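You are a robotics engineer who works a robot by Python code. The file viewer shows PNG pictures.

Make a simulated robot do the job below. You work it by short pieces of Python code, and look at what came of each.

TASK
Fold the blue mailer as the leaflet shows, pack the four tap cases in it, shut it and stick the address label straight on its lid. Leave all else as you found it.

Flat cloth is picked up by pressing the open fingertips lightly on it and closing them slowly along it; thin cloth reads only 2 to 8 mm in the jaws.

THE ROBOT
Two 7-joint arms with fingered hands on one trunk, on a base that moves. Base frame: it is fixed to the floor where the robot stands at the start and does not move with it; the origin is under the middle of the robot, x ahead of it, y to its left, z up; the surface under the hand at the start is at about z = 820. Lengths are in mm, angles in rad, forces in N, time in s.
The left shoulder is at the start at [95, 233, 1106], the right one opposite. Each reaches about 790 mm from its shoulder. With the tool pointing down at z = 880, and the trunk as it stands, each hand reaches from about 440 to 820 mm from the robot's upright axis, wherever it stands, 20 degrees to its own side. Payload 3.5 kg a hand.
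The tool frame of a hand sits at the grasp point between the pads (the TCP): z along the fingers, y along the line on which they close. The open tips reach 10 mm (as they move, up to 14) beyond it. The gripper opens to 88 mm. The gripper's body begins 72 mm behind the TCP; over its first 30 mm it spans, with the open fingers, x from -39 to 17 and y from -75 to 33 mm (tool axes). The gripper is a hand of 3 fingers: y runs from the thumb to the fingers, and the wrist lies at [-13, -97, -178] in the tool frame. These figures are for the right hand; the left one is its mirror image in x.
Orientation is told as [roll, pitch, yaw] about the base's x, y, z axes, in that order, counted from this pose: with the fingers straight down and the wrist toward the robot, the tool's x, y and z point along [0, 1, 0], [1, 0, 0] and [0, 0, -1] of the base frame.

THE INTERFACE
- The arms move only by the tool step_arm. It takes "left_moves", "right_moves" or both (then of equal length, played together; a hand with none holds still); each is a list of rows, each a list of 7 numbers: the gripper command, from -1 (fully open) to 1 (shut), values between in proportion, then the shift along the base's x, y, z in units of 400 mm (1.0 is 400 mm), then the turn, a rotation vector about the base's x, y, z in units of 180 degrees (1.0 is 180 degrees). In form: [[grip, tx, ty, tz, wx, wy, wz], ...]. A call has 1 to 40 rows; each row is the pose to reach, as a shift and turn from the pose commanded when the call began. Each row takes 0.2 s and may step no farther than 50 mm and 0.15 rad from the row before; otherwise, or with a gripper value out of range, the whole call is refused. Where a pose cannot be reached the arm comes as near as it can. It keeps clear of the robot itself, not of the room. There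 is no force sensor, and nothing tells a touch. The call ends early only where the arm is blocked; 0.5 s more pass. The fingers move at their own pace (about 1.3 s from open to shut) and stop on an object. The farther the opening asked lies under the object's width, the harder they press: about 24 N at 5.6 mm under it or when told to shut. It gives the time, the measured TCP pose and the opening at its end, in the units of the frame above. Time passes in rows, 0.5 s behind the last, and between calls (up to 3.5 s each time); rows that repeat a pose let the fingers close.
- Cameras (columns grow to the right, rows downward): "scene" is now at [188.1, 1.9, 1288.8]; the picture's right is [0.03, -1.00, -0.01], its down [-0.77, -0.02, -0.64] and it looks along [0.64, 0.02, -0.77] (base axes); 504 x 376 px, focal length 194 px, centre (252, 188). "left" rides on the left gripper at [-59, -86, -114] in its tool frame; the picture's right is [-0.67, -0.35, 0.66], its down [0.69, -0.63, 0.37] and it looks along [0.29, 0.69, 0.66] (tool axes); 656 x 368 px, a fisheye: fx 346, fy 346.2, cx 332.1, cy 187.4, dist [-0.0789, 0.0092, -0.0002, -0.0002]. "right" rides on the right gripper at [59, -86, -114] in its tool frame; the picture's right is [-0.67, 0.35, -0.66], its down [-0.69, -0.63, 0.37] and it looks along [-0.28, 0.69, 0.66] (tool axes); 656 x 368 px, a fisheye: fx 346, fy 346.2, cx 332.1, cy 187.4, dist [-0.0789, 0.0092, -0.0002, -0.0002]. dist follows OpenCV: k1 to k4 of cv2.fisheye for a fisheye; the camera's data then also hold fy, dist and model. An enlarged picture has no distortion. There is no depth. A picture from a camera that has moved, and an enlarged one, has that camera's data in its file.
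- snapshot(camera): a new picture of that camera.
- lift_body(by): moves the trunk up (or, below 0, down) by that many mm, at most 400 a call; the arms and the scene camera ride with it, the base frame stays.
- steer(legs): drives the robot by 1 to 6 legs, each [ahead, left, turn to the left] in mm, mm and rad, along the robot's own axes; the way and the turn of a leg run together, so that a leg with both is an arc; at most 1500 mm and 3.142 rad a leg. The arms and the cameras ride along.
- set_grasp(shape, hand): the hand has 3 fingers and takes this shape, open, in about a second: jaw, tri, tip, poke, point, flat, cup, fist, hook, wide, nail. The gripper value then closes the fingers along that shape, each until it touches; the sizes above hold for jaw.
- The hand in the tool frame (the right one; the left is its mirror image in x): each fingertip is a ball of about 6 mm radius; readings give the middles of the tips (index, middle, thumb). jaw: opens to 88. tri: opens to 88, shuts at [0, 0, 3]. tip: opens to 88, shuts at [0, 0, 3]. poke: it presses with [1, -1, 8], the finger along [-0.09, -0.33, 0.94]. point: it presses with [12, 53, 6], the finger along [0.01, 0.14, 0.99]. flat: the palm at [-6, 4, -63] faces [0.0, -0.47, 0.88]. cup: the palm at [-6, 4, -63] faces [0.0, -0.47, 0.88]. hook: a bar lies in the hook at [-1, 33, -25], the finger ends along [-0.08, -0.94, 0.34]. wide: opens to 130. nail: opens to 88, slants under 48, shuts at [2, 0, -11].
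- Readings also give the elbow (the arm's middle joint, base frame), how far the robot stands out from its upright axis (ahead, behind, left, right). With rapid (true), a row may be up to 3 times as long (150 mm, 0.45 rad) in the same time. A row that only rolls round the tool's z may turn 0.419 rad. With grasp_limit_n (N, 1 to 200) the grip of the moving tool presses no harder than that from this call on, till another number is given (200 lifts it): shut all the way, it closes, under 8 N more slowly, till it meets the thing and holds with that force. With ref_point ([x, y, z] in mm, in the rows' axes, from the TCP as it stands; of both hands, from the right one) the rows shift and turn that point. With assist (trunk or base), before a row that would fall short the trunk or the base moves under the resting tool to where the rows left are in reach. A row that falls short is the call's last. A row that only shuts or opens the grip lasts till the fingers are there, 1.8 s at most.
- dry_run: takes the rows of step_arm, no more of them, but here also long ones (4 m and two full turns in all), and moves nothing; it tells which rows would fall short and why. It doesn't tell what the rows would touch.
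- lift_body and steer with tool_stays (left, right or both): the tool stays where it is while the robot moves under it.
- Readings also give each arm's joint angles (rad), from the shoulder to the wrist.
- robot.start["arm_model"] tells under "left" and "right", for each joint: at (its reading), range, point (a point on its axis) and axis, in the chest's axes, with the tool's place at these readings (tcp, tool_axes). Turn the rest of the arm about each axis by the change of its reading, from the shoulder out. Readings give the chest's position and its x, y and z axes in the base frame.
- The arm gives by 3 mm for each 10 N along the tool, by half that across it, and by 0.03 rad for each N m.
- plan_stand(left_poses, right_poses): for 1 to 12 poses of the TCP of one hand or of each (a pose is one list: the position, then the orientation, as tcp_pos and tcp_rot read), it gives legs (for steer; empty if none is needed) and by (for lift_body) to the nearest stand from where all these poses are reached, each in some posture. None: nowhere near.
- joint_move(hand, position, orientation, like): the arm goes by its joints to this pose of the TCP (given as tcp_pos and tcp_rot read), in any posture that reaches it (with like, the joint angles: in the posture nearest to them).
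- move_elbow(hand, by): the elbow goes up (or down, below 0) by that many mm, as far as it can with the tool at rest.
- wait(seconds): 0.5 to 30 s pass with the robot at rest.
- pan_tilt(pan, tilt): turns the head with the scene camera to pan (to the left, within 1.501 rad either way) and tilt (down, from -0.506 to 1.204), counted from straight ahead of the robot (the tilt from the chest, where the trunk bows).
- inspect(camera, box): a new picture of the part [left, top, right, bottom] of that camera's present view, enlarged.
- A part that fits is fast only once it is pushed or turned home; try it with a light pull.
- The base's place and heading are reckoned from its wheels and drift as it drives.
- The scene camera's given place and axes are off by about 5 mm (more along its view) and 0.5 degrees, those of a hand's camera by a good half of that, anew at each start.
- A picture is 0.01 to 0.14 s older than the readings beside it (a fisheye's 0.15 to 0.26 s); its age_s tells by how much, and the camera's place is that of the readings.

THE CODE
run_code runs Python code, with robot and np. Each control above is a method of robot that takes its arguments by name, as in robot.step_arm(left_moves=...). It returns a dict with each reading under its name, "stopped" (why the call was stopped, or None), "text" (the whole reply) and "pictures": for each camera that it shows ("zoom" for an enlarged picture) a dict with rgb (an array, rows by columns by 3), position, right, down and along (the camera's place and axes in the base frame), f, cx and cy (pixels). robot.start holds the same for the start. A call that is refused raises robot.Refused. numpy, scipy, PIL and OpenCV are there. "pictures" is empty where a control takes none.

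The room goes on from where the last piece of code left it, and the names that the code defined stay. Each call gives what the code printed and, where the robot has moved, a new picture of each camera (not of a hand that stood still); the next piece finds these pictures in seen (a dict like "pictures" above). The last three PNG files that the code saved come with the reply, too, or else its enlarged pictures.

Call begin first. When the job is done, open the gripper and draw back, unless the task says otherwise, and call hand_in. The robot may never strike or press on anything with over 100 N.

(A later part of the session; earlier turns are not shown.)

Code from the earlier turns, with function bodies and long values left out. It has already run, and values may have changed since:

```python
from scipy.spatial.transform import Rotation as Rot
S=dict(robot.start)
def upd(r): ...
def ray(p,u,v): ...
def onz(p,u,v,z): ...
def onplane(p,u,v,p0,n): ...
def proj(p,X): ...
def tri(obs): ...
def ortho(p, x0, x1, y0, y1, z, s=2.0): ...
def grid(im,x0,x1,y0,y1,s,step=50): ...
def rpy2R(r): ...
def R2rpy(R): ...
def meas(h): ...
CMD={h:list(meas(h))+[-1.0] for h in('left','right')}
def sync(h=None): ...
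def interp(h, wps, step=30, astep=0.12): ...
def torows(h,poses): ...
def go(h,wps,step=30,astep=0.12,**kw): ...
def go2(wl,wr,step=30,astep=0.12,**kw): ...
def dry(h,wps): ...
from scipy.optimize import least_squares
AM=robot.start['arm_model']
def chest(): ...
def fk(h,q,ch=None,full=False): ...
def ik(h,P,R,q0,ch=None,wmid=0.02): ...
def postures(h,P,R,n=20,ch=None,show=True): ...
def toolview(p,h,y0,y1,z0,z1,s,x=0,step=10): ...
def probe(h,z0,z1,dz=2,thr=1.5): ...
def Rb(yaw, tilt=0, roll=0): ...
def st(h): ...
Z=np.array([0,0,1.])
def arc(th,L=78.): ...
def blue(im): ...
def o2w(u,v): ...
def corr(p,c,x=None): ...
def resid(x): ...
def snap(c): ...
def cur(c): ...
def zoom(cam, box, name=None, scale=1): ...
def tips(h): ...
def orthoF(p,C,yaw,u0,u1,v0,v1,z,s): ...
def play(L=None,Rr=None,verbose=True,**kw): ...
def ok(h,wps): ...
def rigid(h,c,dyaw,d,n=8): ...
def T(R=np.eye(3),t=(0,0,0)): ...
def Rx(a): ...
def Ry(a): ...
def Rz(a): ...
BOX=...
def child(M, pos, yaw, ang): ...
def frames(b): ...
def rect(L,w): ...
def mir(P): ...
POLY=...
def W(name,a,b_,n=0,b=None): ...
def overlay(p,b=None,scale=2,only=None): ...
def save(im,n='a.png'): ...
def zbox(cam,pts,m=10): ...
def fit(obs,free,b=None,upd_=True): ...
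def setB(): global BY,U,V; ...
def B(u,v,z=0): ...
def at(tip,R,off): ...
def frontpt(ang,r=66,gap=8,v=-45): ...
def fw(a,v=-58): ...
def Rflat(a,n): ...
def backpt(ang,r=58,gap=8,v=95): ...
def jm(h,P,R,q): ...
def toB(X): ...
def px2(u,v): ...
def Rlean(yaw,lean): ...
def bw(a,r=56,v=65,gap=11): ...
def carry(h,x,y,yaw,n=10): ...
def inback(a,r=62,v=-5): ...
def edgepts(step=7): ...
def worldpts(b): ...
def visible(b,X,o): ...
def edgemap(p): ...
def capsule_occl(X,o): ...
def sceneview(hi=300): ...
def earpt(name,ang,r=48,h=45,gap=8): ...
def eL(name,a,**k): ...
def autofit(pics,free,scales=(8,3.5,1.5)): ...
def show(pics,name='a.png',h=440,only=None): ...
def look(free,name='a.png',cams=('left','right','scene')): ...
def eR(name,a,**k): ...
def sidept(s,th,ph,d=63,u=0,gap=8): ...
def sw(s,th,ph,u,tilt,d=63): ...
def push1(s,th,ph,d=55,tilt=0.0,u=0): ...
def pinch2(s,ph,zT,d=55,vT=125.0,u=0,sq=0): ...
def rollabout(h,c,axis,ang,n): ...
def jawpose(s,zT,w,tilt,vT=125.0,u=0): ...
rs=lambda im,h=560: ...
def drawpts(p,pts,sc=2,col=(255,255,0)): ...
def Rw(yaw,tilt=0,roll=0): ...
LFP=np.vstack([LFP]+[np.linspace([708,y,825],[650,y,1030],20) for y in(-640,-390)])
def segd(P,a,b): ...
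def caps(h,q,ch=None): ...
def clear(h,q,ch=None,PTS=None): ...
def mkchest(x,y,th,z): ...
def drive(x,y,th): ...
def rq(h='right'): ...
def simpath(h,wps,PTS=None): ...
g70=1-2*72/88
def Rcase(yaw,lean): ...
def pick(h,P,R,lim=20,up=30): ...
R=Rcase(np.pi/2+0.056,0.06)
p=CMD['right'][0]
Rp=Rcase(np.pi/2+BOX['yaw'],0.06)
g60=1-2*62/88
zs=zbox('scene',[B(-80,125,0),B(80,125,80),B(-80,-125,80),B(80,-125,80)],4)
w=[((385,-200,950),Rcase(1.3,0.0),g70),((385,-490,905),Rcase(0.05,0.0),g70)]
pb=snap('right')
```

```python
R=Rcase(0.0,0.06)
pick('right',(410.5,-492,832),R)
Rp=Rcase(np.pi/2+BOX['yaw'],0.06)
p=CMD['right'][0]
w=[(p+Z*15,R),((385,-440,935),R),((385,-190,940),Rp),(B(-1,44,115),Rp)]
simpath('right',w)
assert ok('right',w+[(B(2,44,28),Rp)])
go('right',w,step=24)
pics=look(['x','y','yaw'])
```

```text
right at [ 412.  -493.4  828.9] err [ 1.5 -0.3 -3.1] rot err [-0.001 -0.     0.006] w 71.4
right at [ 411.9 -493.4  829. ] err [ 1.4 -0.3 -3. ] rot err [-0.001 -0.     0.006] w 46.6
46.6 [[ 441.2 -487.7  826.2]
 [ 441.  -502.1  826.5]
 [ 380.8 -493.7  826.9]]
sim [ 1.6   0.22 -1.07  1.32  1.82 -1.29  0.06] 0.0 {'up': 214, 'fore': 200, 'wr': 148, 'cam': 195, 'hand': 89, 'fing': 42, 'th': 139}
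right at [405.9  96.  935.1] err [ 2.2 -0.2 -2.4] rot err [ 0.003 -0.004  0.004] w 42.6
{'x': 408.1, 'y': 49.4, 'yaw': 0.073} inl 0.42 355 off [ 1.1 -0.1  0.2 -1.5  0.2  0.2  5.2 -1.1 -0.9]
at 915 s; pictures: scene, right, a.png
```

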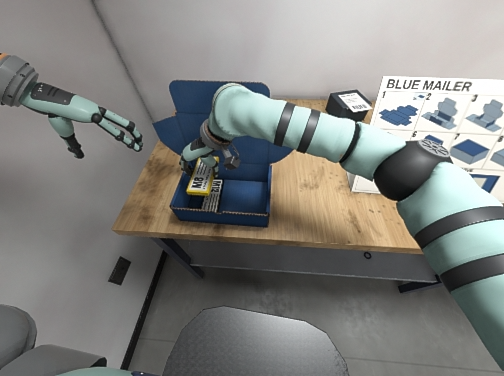

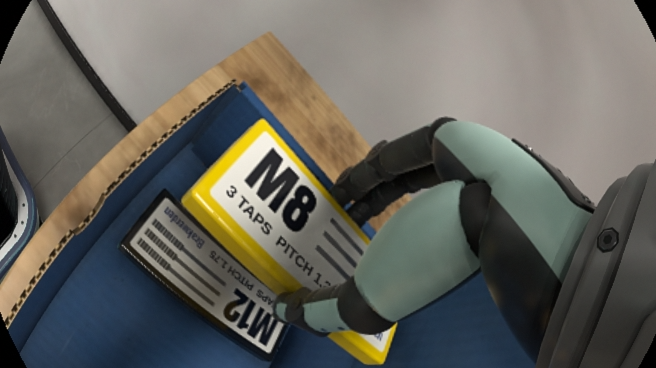

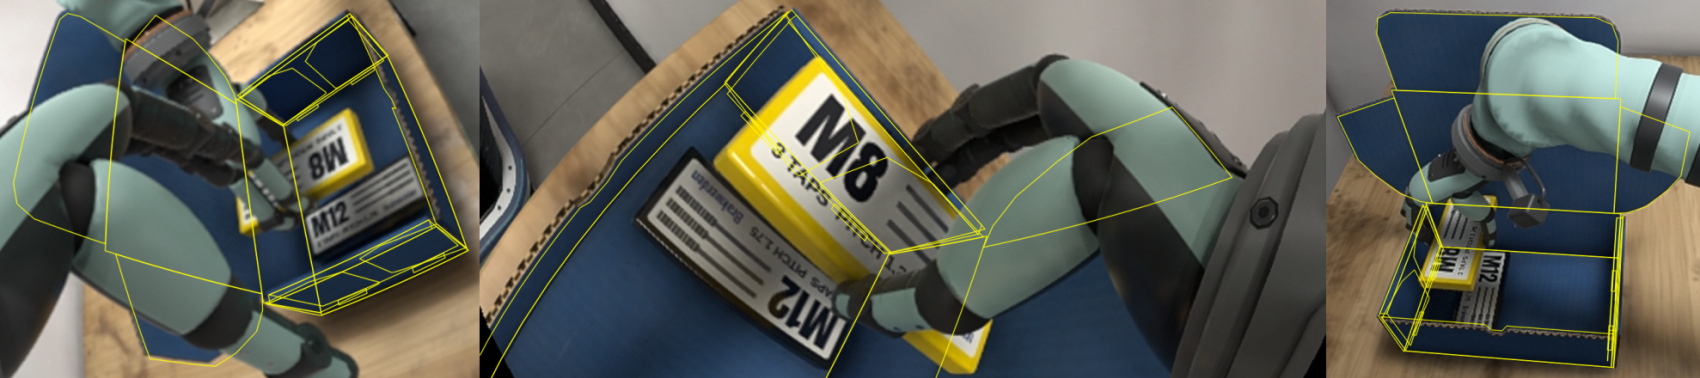

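```python
P=np.array([406.5,97,850.])
go('right',[(P+[-2,0,50],Rp),(P+[0,0,15],Rp)],step=14)
go('right',[(P,Rp)],step=5)
go('right',[(None,None,g60)])
go('right',[(P+Z*25,Rp),(B(-10,0,125),Rp)],step=20)
zs=zbox('scene',[B(-80,125,0),B(80,125,80),B(-80,-125,80),B(80,-125,80)],4); save(zs['rgb'])
```

```text
right at [407.9  96.4 863.2] err [ 1.4 -0.6 -1.8] rot err [ 0.003 -0.004  0.006] w 42.6
right at [410.   97.3 847. ] err [ 3.5  0.3 -3. ] rot err [ 0.003 -0.002  0.005] w 42.6
right at [410.   97.2 847.5] err [ 3.5  0.2 -2.5] rot err [ 0.004 -0.006  0.004] w 64.5
right at [401.5  48.6 946.8] err [ 3.4 -0.1 -0.7] rot err [ 0.006 -0.006  0.004] w 63.9
at 920 s; pictures: scene, right, a.png
```

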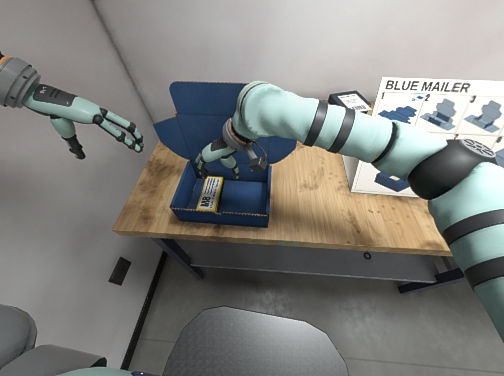

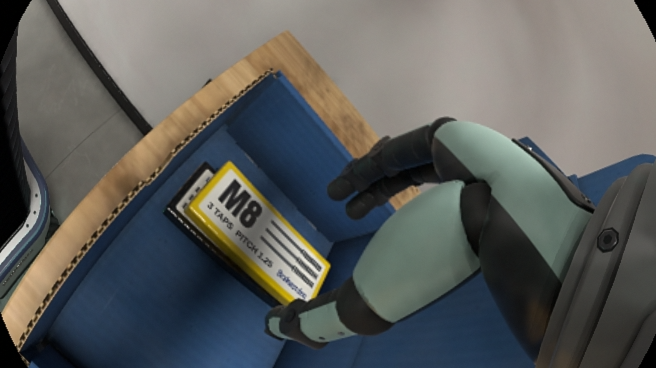

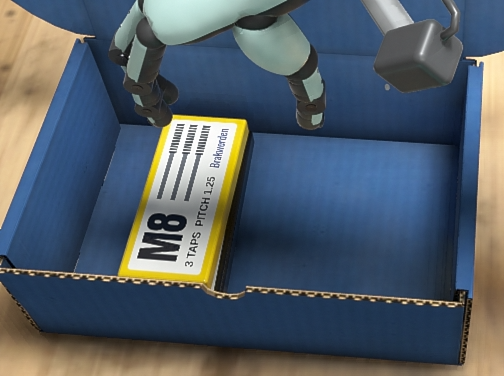

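```python
LFP0=LFP.copy(); DRIFT=np.array([-20,6,0.]); LFP=LFP0+DRIFT
def lidpts(b=None):
    out=[]
    for n in('lid','tuck','dl','dr','back'):
        P=np.array(POLY[n],float); c=P.mean(0)
        for i in range(len(P)):
            for t in np.linspace(0,1,10,endpoint=False):
                e=P[i]+(P[(i+1)%len(P)]-P[i])*t
                for s in(1,0.7,0.4,0.1): x=c+(e-c)*s; out.append(W(n,x[0],x[1],0,b))
    return np.array(out)
LP=lidpts()
M10=np.array([800,-172,832.])
for (x,y,th) in [(110,-420,-0.5),(110,-380,-0.5),(110,-460,-0.5),(100,-340,-0.8),(100,-300,-1.0),(100,-400,-0.8)]:
    ch=mkchest(x,y,th,1130)
    q,ep,er=ik('left',M10,Rw(-np.pi/2),rq('left'),ch); pts=fk('left',q,ch,True)[2]
    print((x,y,th),round(ep),np.round(q,2),'elb',np.round(pts[3]),'d',round(np.linalg.norm(pts[5]-pts[1])),list(clear('left',q,ch).values()),list(clear('left',q,ch,LP).values()))
go('right',[((340,-250,1000),Rcase(1.0,0),-1)],step=30)
upd(robot.lift_body(by=230)); sync(); print(S['left_tcp_pos'],S['right_tcp_pos'],S['chest position'],rq('left'))
```

```text
(110, -420, -0.5) 0 [ 0.64  1.    0.21  0.83  2.08 -2.06 -0.83] elb [ 527. -101. 1000.] d 560 [151, 158, 218, 232, 202, 179, 260] [-54, -26, 248, 212, 270, 295, 285]
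(110, -380, -0.5) 0 [ 0.64  0.97  0.14  0.94  2.07 -1.98 -0.76] elb [526. -67. 993.] d 549 [181, 185, 218, 232, 202, 179, 260] [-56, -24, 248, 212, 270, 295, 285]
(110, -460, -0.5) 0 [ 0.68  1.02  0.29  0.67  2.04 -2.14 -0.92] elb [ 533. -141. 1013.] d 573 [116, 123, 218, 232, 202, 179, 260] [-23, -15, 248, 212, 270, 295, 285]
(100, -340, -0.8) 0 [ 0.11  1.05  0.55  1.13  2.16 -1.93 -0.72] elb [528. -47. 986.] d 526 [185, 198, 218, 232, 202, 179, 260] [-54, -21, 248, 212, 270, 295, 285]
(100, -300, -1.0) 10 [ 1.94  2.2  -2.56  1.45  2.85 -0.82 -1.44] elb [ 556.  -34. 1193.] d 477 [212, 183, 191, 202, 189, 177, 242] [24, 43, 227, 188, 250, 285, 269]
(100, -400, -0.8) 0 [ 0.07  1.1   0.63  0.98  2.22 -2.02 -0.83] elb [526. -95. 999.] d 546 [146, 162, 218, 232, 202, 179, 260] [-55, -27, 248, 212, 270, 295, 285]
right at [ 340.4 -250.4  998.7] err [ 0.4 -0.4 -1.3] rot err [ 0.003 -0.004  0.004] w 81.5
[329.7, 216.8, 1295.9] [343.0, -251.0, 1228.4] [-75.8, -99.8, 1345.3] [ 0.84   1.618 -0.487  1.878  2.649 -1.555 -0.211]
at 926 s; pictures: scene, right, left
```

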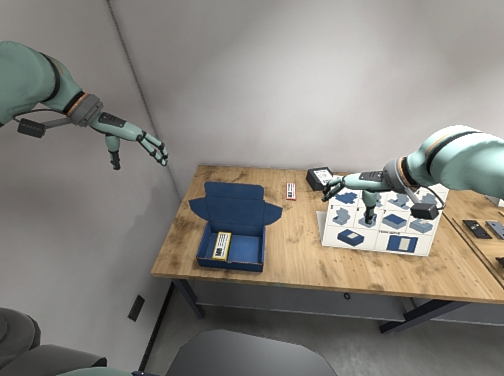

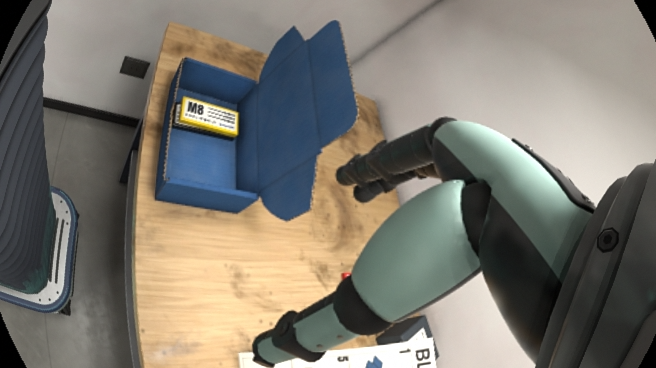

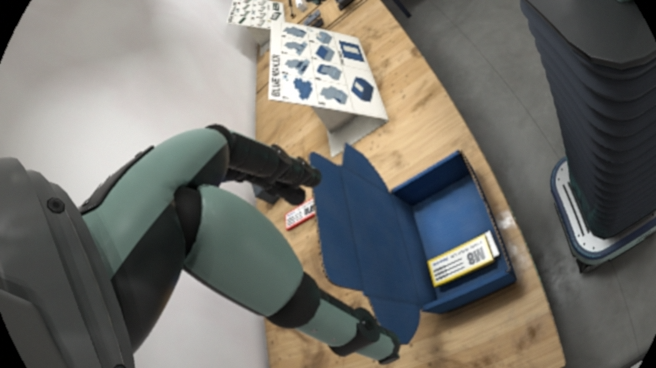

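```python
def ike(h,P,R,q0,ez,ch=None):
    rg=np.array(AM[h]['range'])
    def f(q):
        p,r,pts=fk(h,q,ch,True)
        return np.r_[(p-P)/100,Rot.from_matrix(r@R.T).as_rotvec(),(pts[3][2]-ez)/3000]
    s=least_squares(f,np.clip(q0,rg[:,0]+.02,rg[:,1]-.02),bounds=(rg[:,0]+.01,rg[:,1]-.01),max_nfev=80)
    e=f(s.x); return s.x,np.linalg.norm(e[:3])*100,np.linalg.norm(e[3:6])
for (x,y,th,z) in [(110,-460,-0.5,1130),(110,-500,-0.5,1130),(110,-460,-0.8,1130),(110,-500,-0.8,1130),(110,-460,-0.8,1200),(110,-420,-1.1,1200),(110,-450,-1.1,1130)]:
  for ez in(1080,1130,1180):
    ch=mkchest(x,y,th,z)
    q,ep,er=ike('left',M10,Rw(-np.pi/2),rq('left'),ez,ch); pts=fk('left',q,ch,True)[2]
    print((x,y,th,z),round(ep),np.round(q,2),'elb',np.round(pts[3]),'d',round(np.linalg.norm(pts[5]-pts[1])),list(clear('left',q,ch).values())[:2],list(clear('left',q,ch,LP).values())[:2])
```

```text
(110, -460, -0.5, 1130) 0 [ 0.81  1.35 -0.85  0.68  2.83 -1.65 -1.25] elb [ 537. -112. 1080.] d 572 [152, 152] [10, 17]
(110, -460, -0.5, 1130) 0 [ 0.82  1.35 -0.88  0.69  2.85 -1.64 -1.26] elb [ 537. -111. 1082.] d 572 [153, 152] [12, 18]
(110, -460, -0.5, 1130) 0 [ 0.82  1.36 -0.89  0.69  2.85 -1.64 -1.26] elb [ 537. -111. 1082.] d 572 [153, 152] [12, 19]
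(110, -500, -0.5, 1130) 0 [ 0.89  1.25 -0.82  0.35  2.85 -1.89 -1.31] elb [ 551. -177. 1070.] d 588 [91, 95] [35, 41]
(110, -500, -0.5, 1130) 0 [ 0.89  1.26 -0.82  0.36  2.85 -1.88 -1.31] elb [ 550. -176. 1070.] d 588 [92, 96] [34, 40]
(110, -500, -0.5, 1130) 0 [ 0.88  1.26 -0.82  0.37  2.85 -1.87 -1.31] elb [ 549. -174. 1070.] d 588 [94, 98] [33, 39]
(110, -460, -0.8, 1130) 17 [ 1.9   2.11 -2.56  1.36  2.85 -0.86 -1.58] elb [ 525. -126. 1202.] d 494 [174, 127] [69, 71]
(110, -460, -0.8, 1130) 17 [ 1.9   2.11 -2.56  1.36  2.85 -0.86 -1.58] elb [ 526. -127. 1202.] d 494 [174, 127] [69, 71]
(110, -460, -0.8, 1130) 17 [ 1.9   2.11 -2.56  1.36  2.85 -0.86 -1.58] elb [ 526. -127. 1202.] d 494 [174, 127] [69, 71]
(110, -500, -0.8, 1130) 21 [ 1.88  2.15 -2.56  1.3   2.85 -0.89 -1.63] elb [ 515. -158. 1199.] d 502 [163, 109] [89, 88]
(110, -500, -0.8, 1130) 21 [ 1.88  2.15 -2.56  1.3   2.85 -0.89 -1.63] elb [ 515. -158. 1200.] d 502 [163, 109] [89, 88]
(110, -500, -0.8, 1130) 21 [ 1.88  2.15 -2.56  1.3   2.85 -0.89 -1.63] elb [ 515. -158. 1200.] d 502 [163, 109] [89, 88]
(110, -460, -0.8, 1200) 0 [ 0.19  1.13  0.42  0.47  2.19 -1.92 -1.28] elb [ 551. -171. 1080.] d 584 [98, 102] [38, 44]
(110, -460, -0.8, 1200) 0 [ 0.18  1.31 -0.34  0.47  2.85 -1.69 -1.45] elb [ 557. -161. 1109.] d 584 [111, 112] [58, 64]
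(110, -460, -0.8, 1200) 0 [ 0.17  1.31 -0.34  0.48  2.85 -1.68 -1.45] elb [ 556. -160. 1109.] d 584 [112, 113] [58, 64]
(110, -420, -1.1, 1200) 0 [ 0.4   1.46 -2.56  0.66  0.73  1.85  0.03] elb [ 627. -245. 1146.] d 574 [32, 38] [158, 160]
(110, -420, -1.1, 1200) 0 [ 0.4   1.47 -2.56  0.67  0.73  1.84  0.03] elb [ 627. -245. 1147.] d 573 [33, 38] [159, 161]
(110, -420, -1.1, 1200) 0 [-0.18  1.56 -1.28  0.69  0.13  1.54  0.31] elb [ 606. -197. 1169.] d 572 [86, 89] [138, 142]
(110, -450, -1.1, 1130) 0 [ 2.8   2.51 -2.56  0.21  2.69 -2.04 -1.45] elb [ 586. -238. 1083.] d 590 [26, 32] [102, 107]
(110, -450, -1.1, 1130) 0 [ 2.92  2.52 -1.92  0.12  2.   -2.13 -1.43] elb [ 592. -244. 1091.] d 589 [22, 28] [113, 117]
(110, -450, -1.1, 1130) 1 [ 2.96  2.49 -1.55  0.06  1.59 -2.13 -1.48] elb [ 593. -241. 1102.] d 588 [26, 32] [118, 121]
at 926 s; pictures: none, as the robot has not moved
```

```python
drive(60,-475,-0.8); drive(110,-475,-0.8)
upd(robot.pan_tilt(pan=0.9,tilt=0.8))
print(S['left_tcp_pos'],S['right_tcp_pos'],rq('left'),S['left_elbow'])
w=[((745,-190,1200),Rw(-np.pi/2),g70)]
assert ok('left',w); go('left',w,step=30)
def cl(h='left'):
    q=rq(h); pts=fk(h,q,None,True)[2]
    print(np.round(q,2),'elb',S[h+'_elbow'],'d',round(np.linalg.norm(pts[5]-pts[1])),'leaf',list(clear(h,q).values()),'lid',list(clear(h,q,None,LP).values()))
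cl()
pics=look(['x','y','yaw'],cams=('left','scene'))
```

```text
base [60.9, -471.0, -0.814] None
base [113.4, -471.1, -0.798] None
[598.9, -534.5, 1297.3] [268.3, -863.5, 1227.3] [ 0.843  1.618 -0.487  1.878  2.651 -1.557 -0.209] [563.1, -187.6, 1399.6]
left at [ 749.5 -192.3 1199.1] err [ 4.5 -2.3 -0.9] rot err [-0.002  0.004  0.002] w 69.8
[ 2.26  2.2  -2.43  1.14  2.88 -1.74 -1.  ] elb [473.0, -90.2, 1397.3] d 525 leaf [350, 318, 251, 282, 202, 151, 209] lid [229, 232, 286, 255, 305, 311, 262]
{'x': 419.8, 'y': 55.0, 'yaw': 0.054} inl 0.2 218 off [-0.   0.  -0.   0.2  0.1 -1.2]
Traceback (most recent call last):
  File "code174", line 10, in <module>
    pics=look(['x','y','yaw'],cams=('left','scene'))
  File "code102", line 35, in look
    pics=[sceneview() if c=='scene' else snap(c) for c in cams]; autofit(pics,free); show(pics,name); return pics
                                                                                     ~~~~^^^^^^^^^^^
  File "code102", line 30, in show
    im=im[y0:y1,x0:x1]; ims.append(cv2.resize(im,(int(im.shape[1]*h/im.shape[0]),h),interpolation=cv2.INTER_AREA))
                                   ~~~~~~~~~~^^^^^^^^^^^^^^^^^^^^^^^^^^^^^^^^^^^^^^^^^^^^^^^^^^^^^^^^^^^^^^^^^^^^
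cv2.error: OpenCV(4.12.0) /io/opencv/modules/imgproc/src/resize.cpp:4208: error: (-215:Assertion failed) !ssize.empty() in function 'resize'
at 940 s; pictures: scene, right, left, 1177_zoom.png
```

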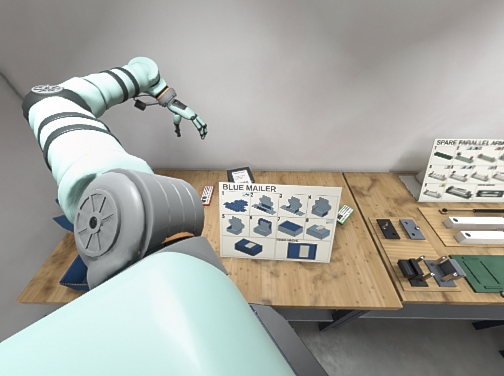

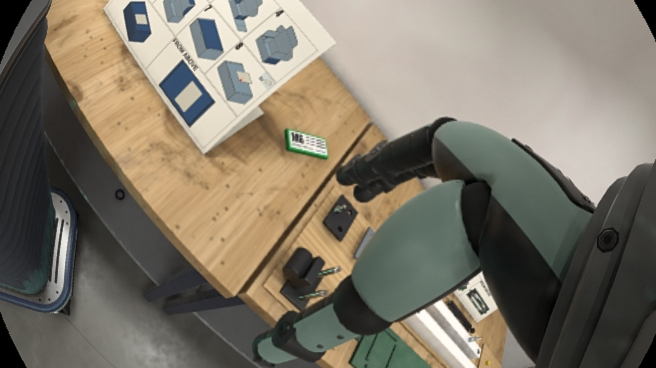

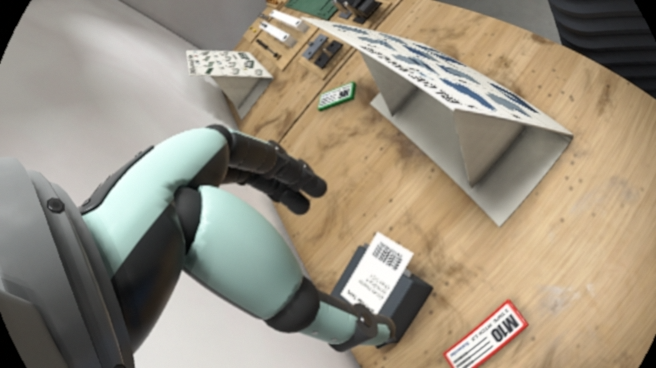

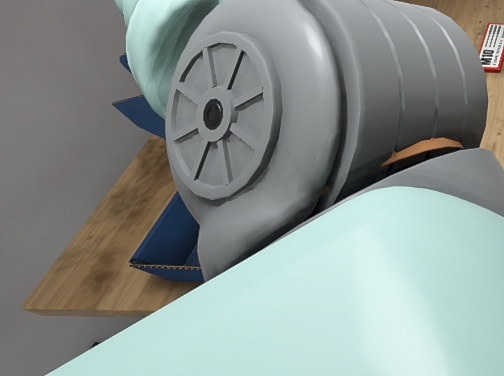

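```python
BOX.update(x=408.1,y=49.4,yaw=0.073); setB()
pl=snap('left')
print('BL',onz(pl,572,137,828),'plate BL',onz(pl,500,225,823),'plate BR',onz(pl,371,102,823))
save(grid(ortho(pl,680,980,-420,-100,836,2.5),680,980,-420,-100,2.5))
x,y,th=S['robot x, y, heading']
for z in(1200,1130):
  ch=mkchest(x,y,th,z)
  for q0 in(rq('left'),np.array([0.19,1.13,0.42,0.47,2.19,-1.92,-1.28]),np.array([-0.18,1.56,-1.28,0.69,0.13,1.54,0.31]),np.array([2.26,2.2,-2.43,1.14,-0.26,1.74,2.14])):
    for ez in(1100,1200):
        q,ep,er=ike('left',M10,Rw(-np.pi/2),q0,ez,ch); pts=fk('left',q,ch,True)[2]
        print(z,round(ep),np.round(q,2),'elb',np.round(pts[3]),'wr',np.round(pts[5]),'d',round(np.linalg.norm(pts[5]-pts[1])),list(clear('left',q,ch).values())[:2],list(clear('left',q,ch,LP).values())[:2])
```

```text
BL [ 505.92375241 -309.56487691  828.        ] plate BL [ 688.19993947 -301.44255328  823.        ] plate BR [ 708.41163131 -716.65119298  823.        ]
1200 0 [ 0.18  1.25 -0.11  0.41  2.67 -1.78 -1.42] elb [ 559. -176. 1100.] wr [ 813.  -75. 1010.] d 587 [96, 98] [59, 65]
1200 0 [ 0.18  1.3  -0.33  0.43  2.85 -1.72 -1.47] elb [ 560. -173. 1107.] wr [ 812.  -75. 1010.] d 586 [100, 102] [63, 69]
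1200 0 [ 0.18  1.25 -0.11  0.41  2.67 -1.78 -1.42] elb [ 559. -176. 1100.] wr [ 813.  -75. 1010.] d 587 [96, 98] [59, 65]
1200 0 [ 0.18  1.3  -0.33  0.43  2.85 -1.72 -1.47] elb [ 560. -173. 1107.] wr [ 812.  -75. 1010.] d 586 [100, 102] [63, 69]
1200 0 [ 0.18  1.26 -0.12  0.41 -1.58  1.78  0.61] elb [ 559. -176. 1100.] wr [ 813.  -75. 1010.] d 587 [96, 98] [59, 65]
1200 0 [ 0.64  1.41 -2.03  0.46  0.03  1.65  0.36] elb [ 586. -200. 1138.] wr [ 812.  -76. 1010.] d 585 [75, 79] [111, 115]
1200 0 [ 0.73  1.33 -2.56  0.39  0.42  1.79  0.25] elb [ 590. -213. 1127.] wr [ 813.  -75. 1010.] d 587 [58, 63] [112, 116]
1200 0 [ 0.64  1.41 -2.03  0.46  0.03  1.65  0.36] elb [ 586. -200. 1138.] wr [ 812.  -76. 1010.] d 585 [75, 79] [111, 115]
1130 17 [ 1.9   2.13 -2.56  1.35  2.85 -0.88 -1.59] elb [ 524. -133. 1200.] wr [ 762. -129. 1039.] d 495 [170, 124] [72, 74]
1130 17 [ 1.9   2.13 -2.56  1.35  2.85 -0.88 -1.59] elb [ 524. -133. 1200.] wr [ 762. -129. 1039.] d 495 [170, 124] [72, 74]
1130 0 [-0.19  1.43  0.09  0.77  2.85 -1.7  -1.3 ] elb [ 541. -133. 1083.] wr [ 813.  -75. 1010.] d 566 [127, 135] [21, 27]
1130 0 [-0.19  1.43  0.09  0.78  2.85 -1.69 -1.3 ] elb [ 540. -132. 1084.] wr [ 812.  -76. 1010.] d 565 [128, 136] [21, 27]
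1130 0 [-0.18  1.51 -0.13  0.77 -1.08  1.63  0.77] elb [ 547. -136. 1100.] wr [ 813.  -75. 1010.] d 566 [127, 133] [39, 45]
1130 0 [ 1.09  1.67 -2.42  0.79  0.05  1.62  0.32] elb [ 598. -203. 1153.] wr [ 812.  -75. 1010.] d 564 [74, 78] [124, 132]
1130 0 [ 1.15  1.64 -2.56  0.77  0.12  1.65  0.27] elb [ 602. -210. 1151.] wr [ 813.  -75. 1010.] d 566 [66, 71] [127, 136]
1130 0 [ 1.09  1.67 -2.42  0.79  0.05  1.62  0.32] elb [ 598. -203. 1153.] wr [ 812.  -75. 1010.] d 564 [74, 78] [124, 132]
at 942 s; pictures: a.png
```

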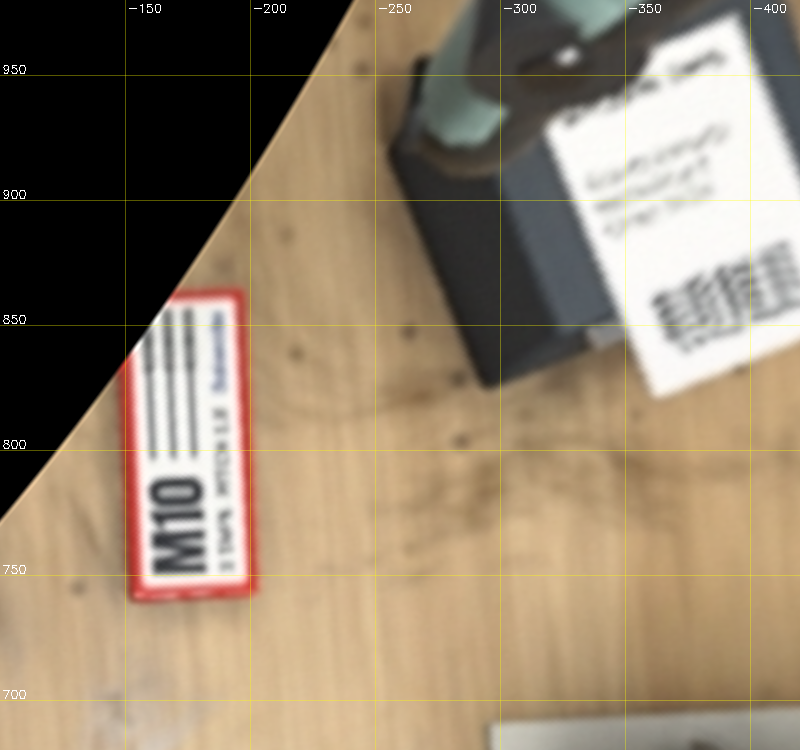

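```python
DRIFT=np.array([-10,4,0.]); LFP=LFP0+DRIFT; BOX.update(x=418,y=47); setB(); LP=lidpts()
M10=np.array([802.5,-175,832.]); R10=Rcase(-np.pi/2+0.04,-0.06)
print(R10[:,2])
P=np.array([745,-200,1230.])
q,ep,er=ike('left',P,R10,np.array([0.64,1.41,-2.03,0.9,0.03,1.65,0.36]),1430); print(np.round(q,2),ep,np.round(fk('left',q,None,True)[2][3]))
# preview of the joint path
q0=rq('left')
for t in np.linspace(0,1,7):
    qq=q0+(q-q0)*t; Pp,_,pts=fk('left',qq,None,True); print(np.round(Pp),np.round(pts[3]),min(clear('left',qq).values()),min(clear('left',qq,None,LP).values()))
```

```text
[ 0.05991604  0.00239792 -0.99820054]
[ 1.74  2.19 -2.    1.3  -1.12  1.57  1.18] 1.0204145764314628e-12 [ 457.  -83. 1430.]
[ 748. -190. 1200.] [ 474.  -89. 1396.] 146 230
[ 823. -114. 1192.] [ 470.  -87. 1401.] 252 235
[ 902.  -63. 1252.] [ 467.  -85. 1406.] 277 240
[ 946.  -94. 1338.] [ 464.  -84. 1412.] 299 245
[ 926. -186. 1361.] [ 462.  -83. 1418.] 288 251
[ 846. -241. 1299.] [ 459.  -83. 1424.] 270 256
[ 745. -200. 1230.] [ 457.  -83. 1430.] 165 262
at 942 s; pictures: none, as the robot has not moved
```

```python
P=np.array([590,-340,1280.])
w=[(P,R10)]; assert ok('left',w); go('left',w,step=30); cl()
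q0=rq('left')
q,ep,er=ike('left',P,R10,np.r_[q0[:4],q0[4]-np.pi,-q0[5],q0[6]+2.2],S['left_elbow'][2]); print(np.round(q,2),ep)
for t in np.linspace(0,1,7):
    qq=q0+(q-q0)*t; Pp,_,pts=fk('left',qq,None,True); print(np.round(Pp),np.round(pts[3]),min(clear('left',qq).values()),min(clear('left',qq,None,LP).values()))
```

```text
left at [ 592.8 -341.8 1278.3] err [ 2.8 -1.8 -1.7] rot err [0.004 0.001 0.002] w 69.8
[ 2.06  2.51 -1.83  2.2   2.52 -1.52 -0.22] elb [395.5, -49.2, 1379.6] d 317 leaf [387, 334, 271, 311, 243, 189, 191] lid [228, 234, 334, 321, 356, 366, 289]
[ 2.04  2.51 -1.81  2.21 -1.51  1.52  2.04] 3.819539378776083e-11
[ 591. -339. 1278.] [ 394.  -46. 1377.] 189 228
[ 695. -345. 1318.] [ 394.  -46. 1377.] 204 228
[ 747. -360. 1409.] [ 394.  -46. 1378.] 281 228
[ 713. -401. 1478.] [ 394.  -46. 1378.] 321 229
[ 639. -439. 1457.] [ 394.  -46. 1379.] 315 229
[ 593. -422. 1363.] [ 394.  -46. 1379.] 243 230
[ 590. -340. 1280.] [ 394.  -46. 1380.] 191 230
at 947 s; pictures: scene, left
```

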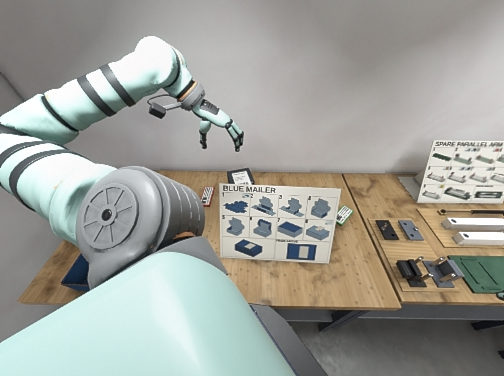

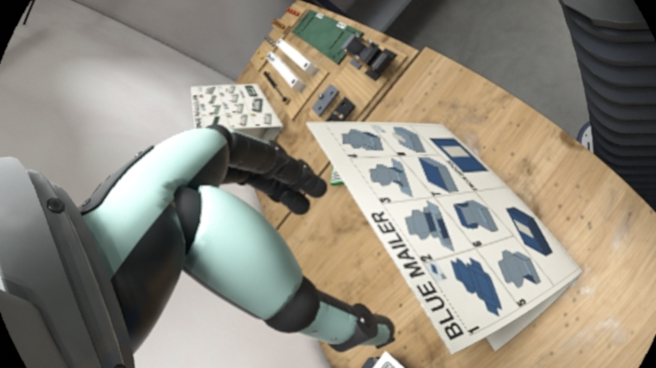

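```python
jm('left',P,R10,q); cl()
w=[((770,-195,1200),R10)]; assert ok('left',w); go('left',w,step=30); cl()
pl=snap('left'); zlabA=zbox('left',[[820,-260,822],[990,-260,890],[820,-420,890],[990,-420,890]],3); save(zlabA['rgb'])
```

```text
left [589.6, -340.6, 1279.2] [1.922, 2.506, -1.735, 2.208, -1.422, 1.457, 2.021] [383.2, -47.5, 1397.7]
[ 1.92  2.51 -1.74  2.21 -1.42  1.46  2.02] elb [383.2, -47.5, 1397.7] d 316 leaf [394, 339, 275, 316, 247, 194, 195] lid [248, 254, 335, 323, 357, 367, 289]
left at [ 771.8 -194.7 1200.3] err [1.8 0.3 0.3] rot err [-0.003  0.001 -0.   ] w 69.8
[ 1.94  2.09 -2.35  1.13 -0.99  1.52  1.04] elb [486.8, -102.2, 1432.9] d 527 leaf [368, 325, 252, 279, 207, 160, 214] lid [266, 261, 288, 254, 309, 319, 270]
at 956 s; pictures: scene, left, a.png
```

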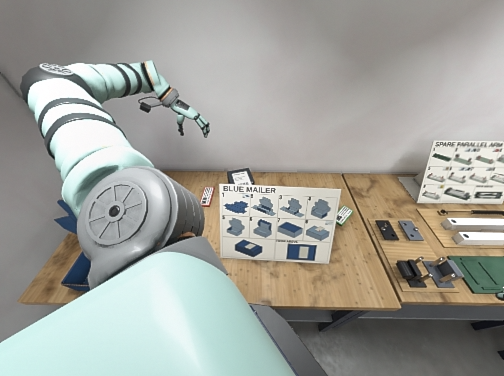

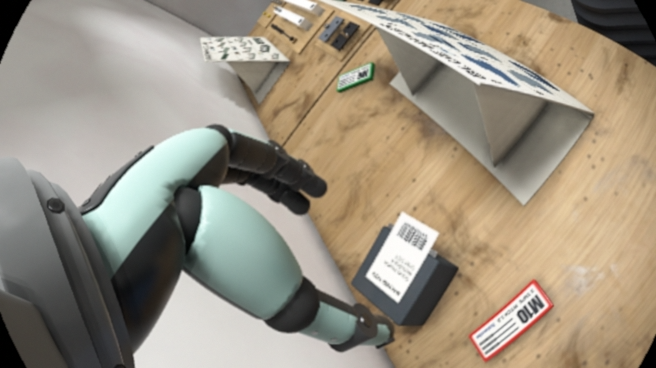

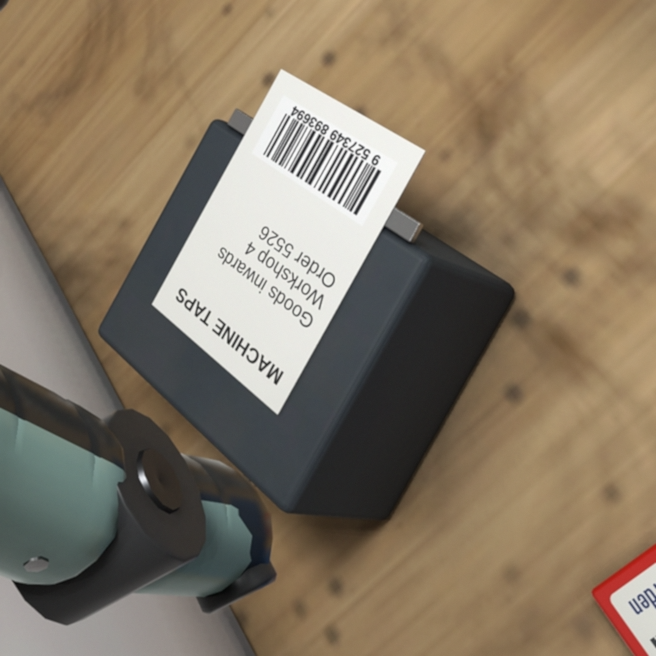

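```python
upd(robot.lift_body(by=-110)); sync(); print(S['left_tcp_pos'],S['chest position']); cl()
upd(robot.lift_body(by=-90)); sync(); print(S['left_tcp_pos'],S['chest position']); cl()
zlabB=zbox('left',[[820,-260,822],[990,-260,890],[820,-420,890],[990,-420,890]],3); save(zlabB['rgb'])
go('left',[(M10+Z*100,R10)],step=20); cl()
```

```text
[770.2, -194.3, 1092.2] [101.7, -465.7, 1239.4]
[ 0.83  2.09 -1.52  1.19 -0.57  1.46  0.87] elb [492.4, -128.9, 1356.6] d 519 leaf [286, 247, 180, 209, 137, 114, 180] lid [202, 189, 235, 190, 257, 275, 247]
[770.1, -193.6, 1001.5] [120.6, -485.3, 1148.1]
[ 0.35  2.19 -1.29  1.23 -0.23  1.49  0.63] elb [513.1, -173.7, 1293.4] d 513 leaf [216, 182, 145, 172, 118, 126, 167] lid [164, 146, 216, 170, 239, 254, 235]
left at [ 803.6 -175.   931.4] err [ 1.1  0.  -0.6] rot err [-0.001  0.003 -0.003] w 69.8
[ 0.34  1.92 -1.25  0.93 -0.33  1.54  0.6 ] elb [547.5, -162.2, 1219.8] d 551 leaf [165, 151, 178, 198, 172, 182, 215] lid [107, 107, 232, 194, 254, 276, 265]
at 964 s; pictures: scene, right, left, a.png
```

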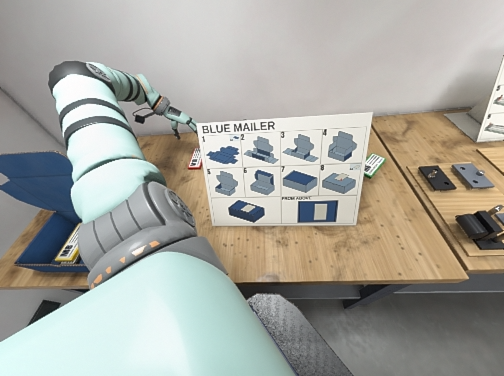

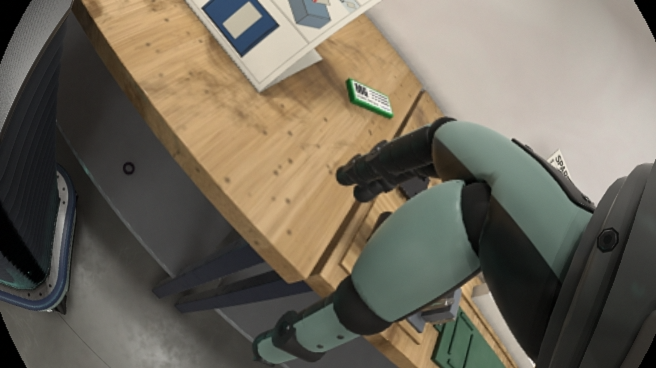

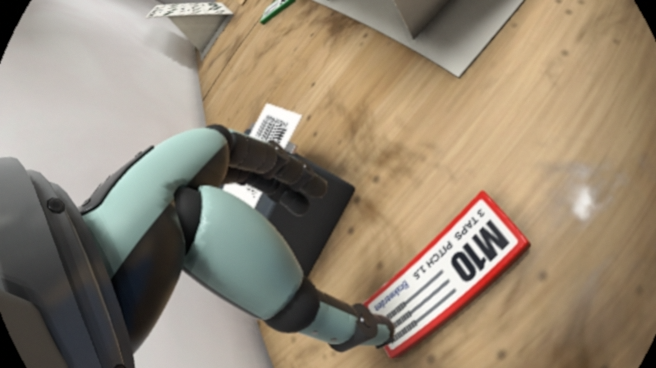

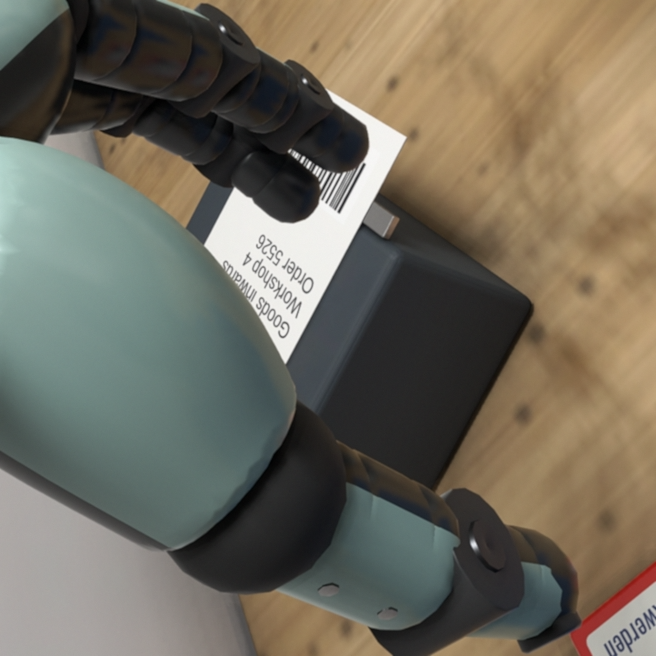

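```python
pl=snap('left')
zlabC=zbox('left',[[820,-290,890],[900,-290,890],[820,-380,890],[900,-380,890],[830,-295,822]],8)
save(np.hstack([rs(zlabC['rgb'],656),rs(grid(ortho(pl,720,890,-230,-120,836,4),720,890,-230,-120,4,25),656)]))
print(tri([(zlabA,425,152),(zlabB,406,137)]), tri([(zlabA,515,292),(zlabB,533,304)]),tri([(zlabA,412,241),(zlabB,388,238)]))
```

```text
(array([ 806.64616548, -328.78600266,  890.6069933 ]), array([0.2, 0.2])) (array([ 829.56587889, -296.59312872,  816.8643117 ]), array([0.1, 0.1])) (array([ 831.72866345, -307.25911424,  886.1116051 ]), array([0.4, 0.4]))
at 966 s; pictures: a.png
```

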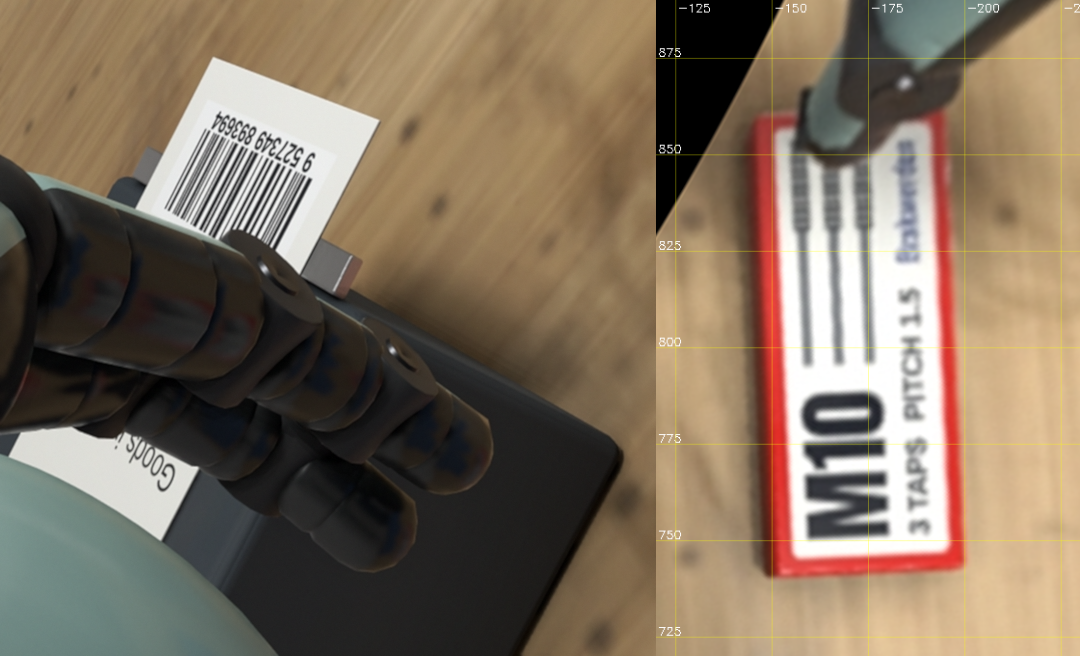

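```python
M10=np.array([801.5,-173.3,832.])
go('left',[(M10+Z*40,R10)],step=20); cl()
pick('left',M10,R10,up=25); cl()
go('left',[(M10+Z*20,R10),(M10+[-15,-15,150],R10)],step=20); cl()
upd(robot.lift_body(by=190)); sync(); print(S['left_tcp_pos'],S['left_width']); cl()
Rq=Rcase(-np.pi/2+BOX['yaw'],-0.06)
w=[((640,-170,1175),Rq),((500,-100,1175),Rq),((395,0,1175),Rq)]
print(ok('left',w)); simpath('left',w,LP)
```

```text
left at [ 803.5 -173.3  871.7] err [ 2.   0.  -0.3] rot err [ 0.     0.    -0.003] w 69.8
[ 0.31  1.78 -1.25  0.86 -0.3   1.47  0.57] elb [556.8, -163.3, 1183.6] d 558 leaf [142, 132, 195, 212, 199, 183, 238] lid [86, 90, 229, 193, 251, 277, 266]
left at [ 800.7 -174.4  831.3] err [ 0.5 -1.9 -0.7] rot err [-0.     0.001 -0.003] w 69.8
left at [ 800.7 -174.4  831.6] err [ 0.5 -1.9 -0.4] rot err [-0.     0.001 -0.002] w 48.0
48.0 [[ 797.2 -204.2  828.8]
 [ 811.2 -202.5  829.4]
 [ 800.1 -141.5  830. ]]
[ 0.3   1.68 -1.25  0.79 -0.3   1.44  0.55] elb [561.6, -165.1, 1152.0] d 564 leaf [127, 121, 207, 222, 197, 176, 252] lid [77, 82, 227, 191, 249, 279, 267]
left at [ 785.6 -189.7  981.4] err [-0.9 -1.4 -0.6] rot err [-0.     0.001 -0.002] w 43.1
[ 0.29  2.1  -1.22  1.12 -0.26  1.51  0.63] elb [527.0, -168.2, 1274.3] d 529 leaf [199, 172, 154, 177, 134, 144, 180] lid [147, 137, 226, 183, 248, 265, 250]
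[787.9, -188.8, 1170.6] 42.4
[ 0.2   1.95 -0.96  1.02 -0.54  1.48  0.85] elb [508.0, -131.8, 1433.2] d 540 leaf [345, 308, 239, 263, 195, 155, 213] lid [270, 261, 282, 244, 304, 317, 276]
True
sim [-0.54  2.17 -2.02  1.76  0.16  2.03 -1.07] 0.0 {'up': 290, 'fore': 185, 'wr': 126, 'cam': 143, 'hand': 116, 'fing': 86, 'th': 45}
at 978 s; pictures: scene, right, left
```

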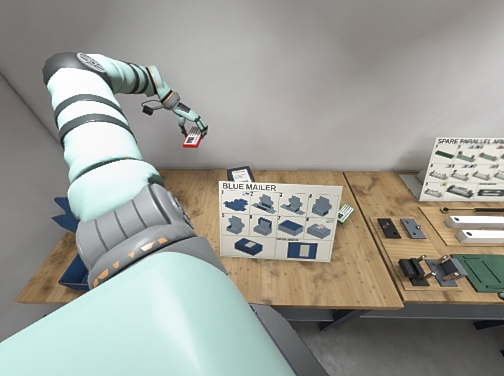

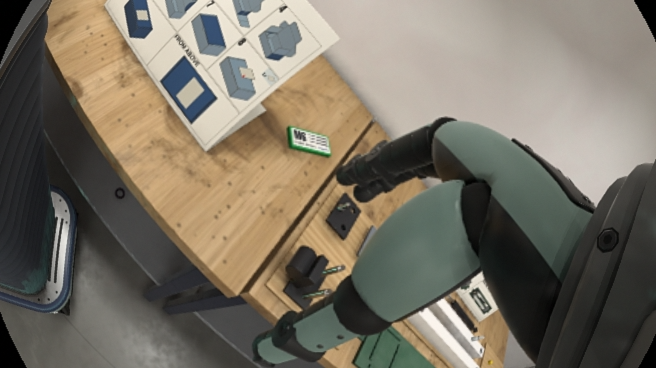

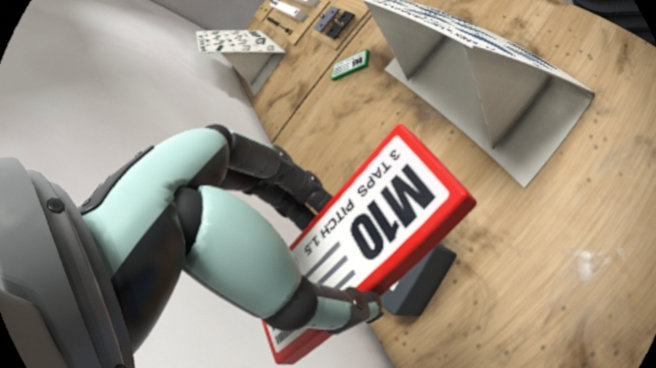

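```python
w=[((640,-170,1175),Rq),((500,-110,1175),Rq),((385,-30,1175),Rq)]
go('left',w,step=30); cl()
upd(robot.lift_body(by=-190)); sync(); print(S['left_tcp_pos'],S['left_width']); cl()
pics=look(['x','y','yaw'],cams=('left',))
```

```text
left at [ 382.9  -29.3 1176.8] err [-2.1  0.7  1.8] rot err [0.002 0.001 0.005] w 42.4
[-0.22  2.3  -2.22  1.89  0.14  1.82 -0.92] elb [461.5, -148.1, 1523.0] d 391 leaf [390, 450, 430, 496, 384, 345, 420] lid [335, 217, 171, 225, 154, 127, 124]
[382.7, -30.6, 985.9] 42.4
[-0.19  2.09 -2.38  1.78  0.1   2.12 -1.27] elb [516.4, -159.8, 1279.5] d 415 leaf [213, 232, 363, 427, 314, 277, 363] lid [141, 69, 81, 147, 101, 105, 106]
{'x': 410.7, 'y': 59.2, 'yaw': 0.186} inl 0.26 62 off [-0.   0.  -0.1]
at 987 s; pictures: scene, right, left, a.png
```

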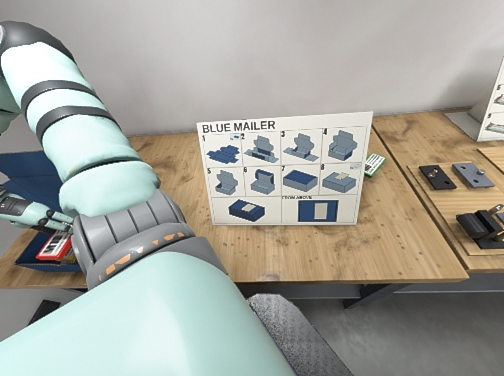

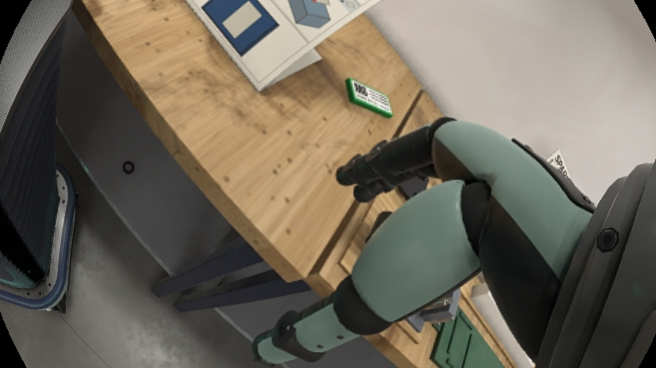

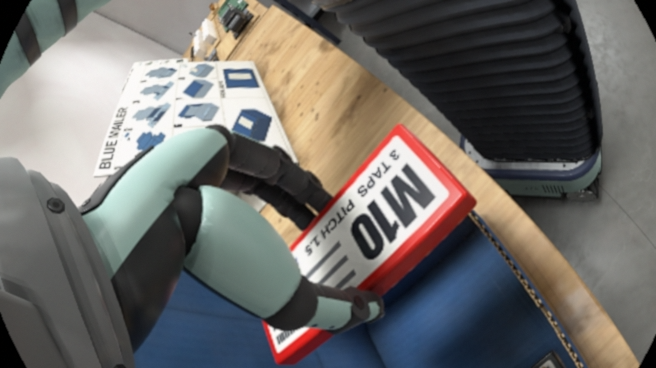

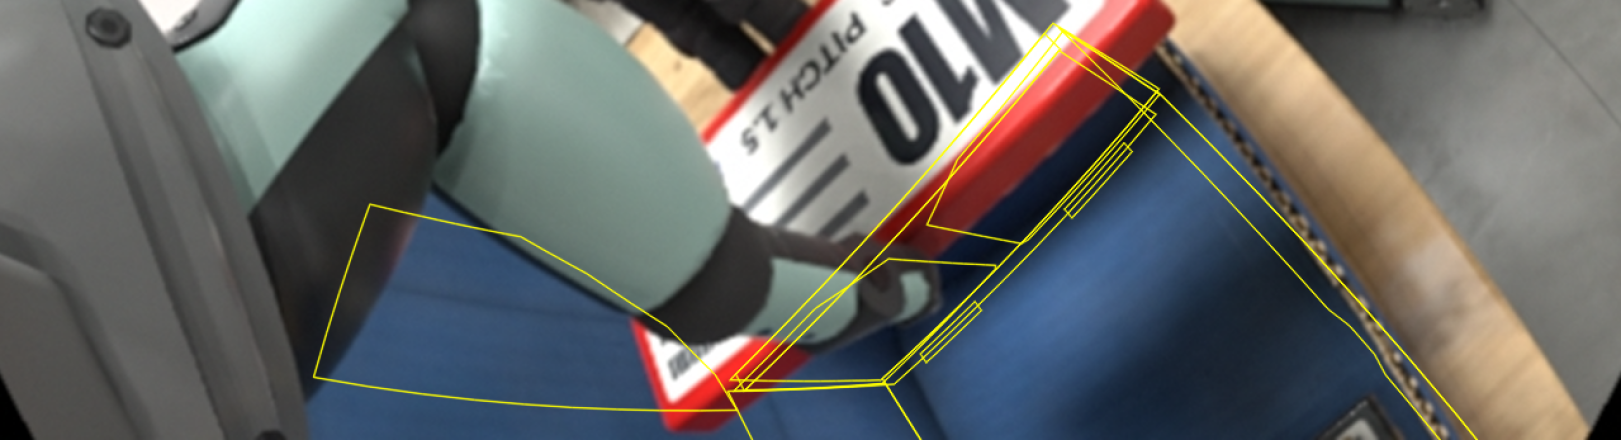

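```python
BOX.update(x=418,y=47,yaw=0.073); setB()
PK10=np.array([415,-195,833.])
w=[(PK10+Z*140+[-15,0,0],Rq),(PK10+Z*60,Rq),(PK10,Rq)]
print(ok('left',w)); simpath('left',w,LP); simpath('left',w)
go('left',w[:1],step=25); cl()
```

```text
True
sim [-0.32  2.09 -1.63  2.31  0.86  1.15 -0.98] 0.0 {'up': 138, 'fore': 36, 'wr': 51, 'cam': 121, 'hand': 83, 'fing': 103, 'th': 91}
sim [-0.32  2.09 -1.63  2.31  0.86  1.15 -0.98] 0.0 {'up': 197, 'fore': 200, 'wr': 164, 'cam': 230, 'hand': 118, 'fing': 87, 'th': 168}
left at [ 401.8 -194.9  972.7] err [ 1.8  0.1 -0.3] rot err [0.002 0.001 0.005] w 42.4
[-0.38  2.52 -1.92  2.44  0.35  1.56 -0.97] elb [513.3, -259.5, 1354.6] d 257 leaf [235, 242, 231, 298, 192, 154, 216] lid [246, 81, 83, 152, 114, 131, 100]
at 992 s; pictures: scene, left
```

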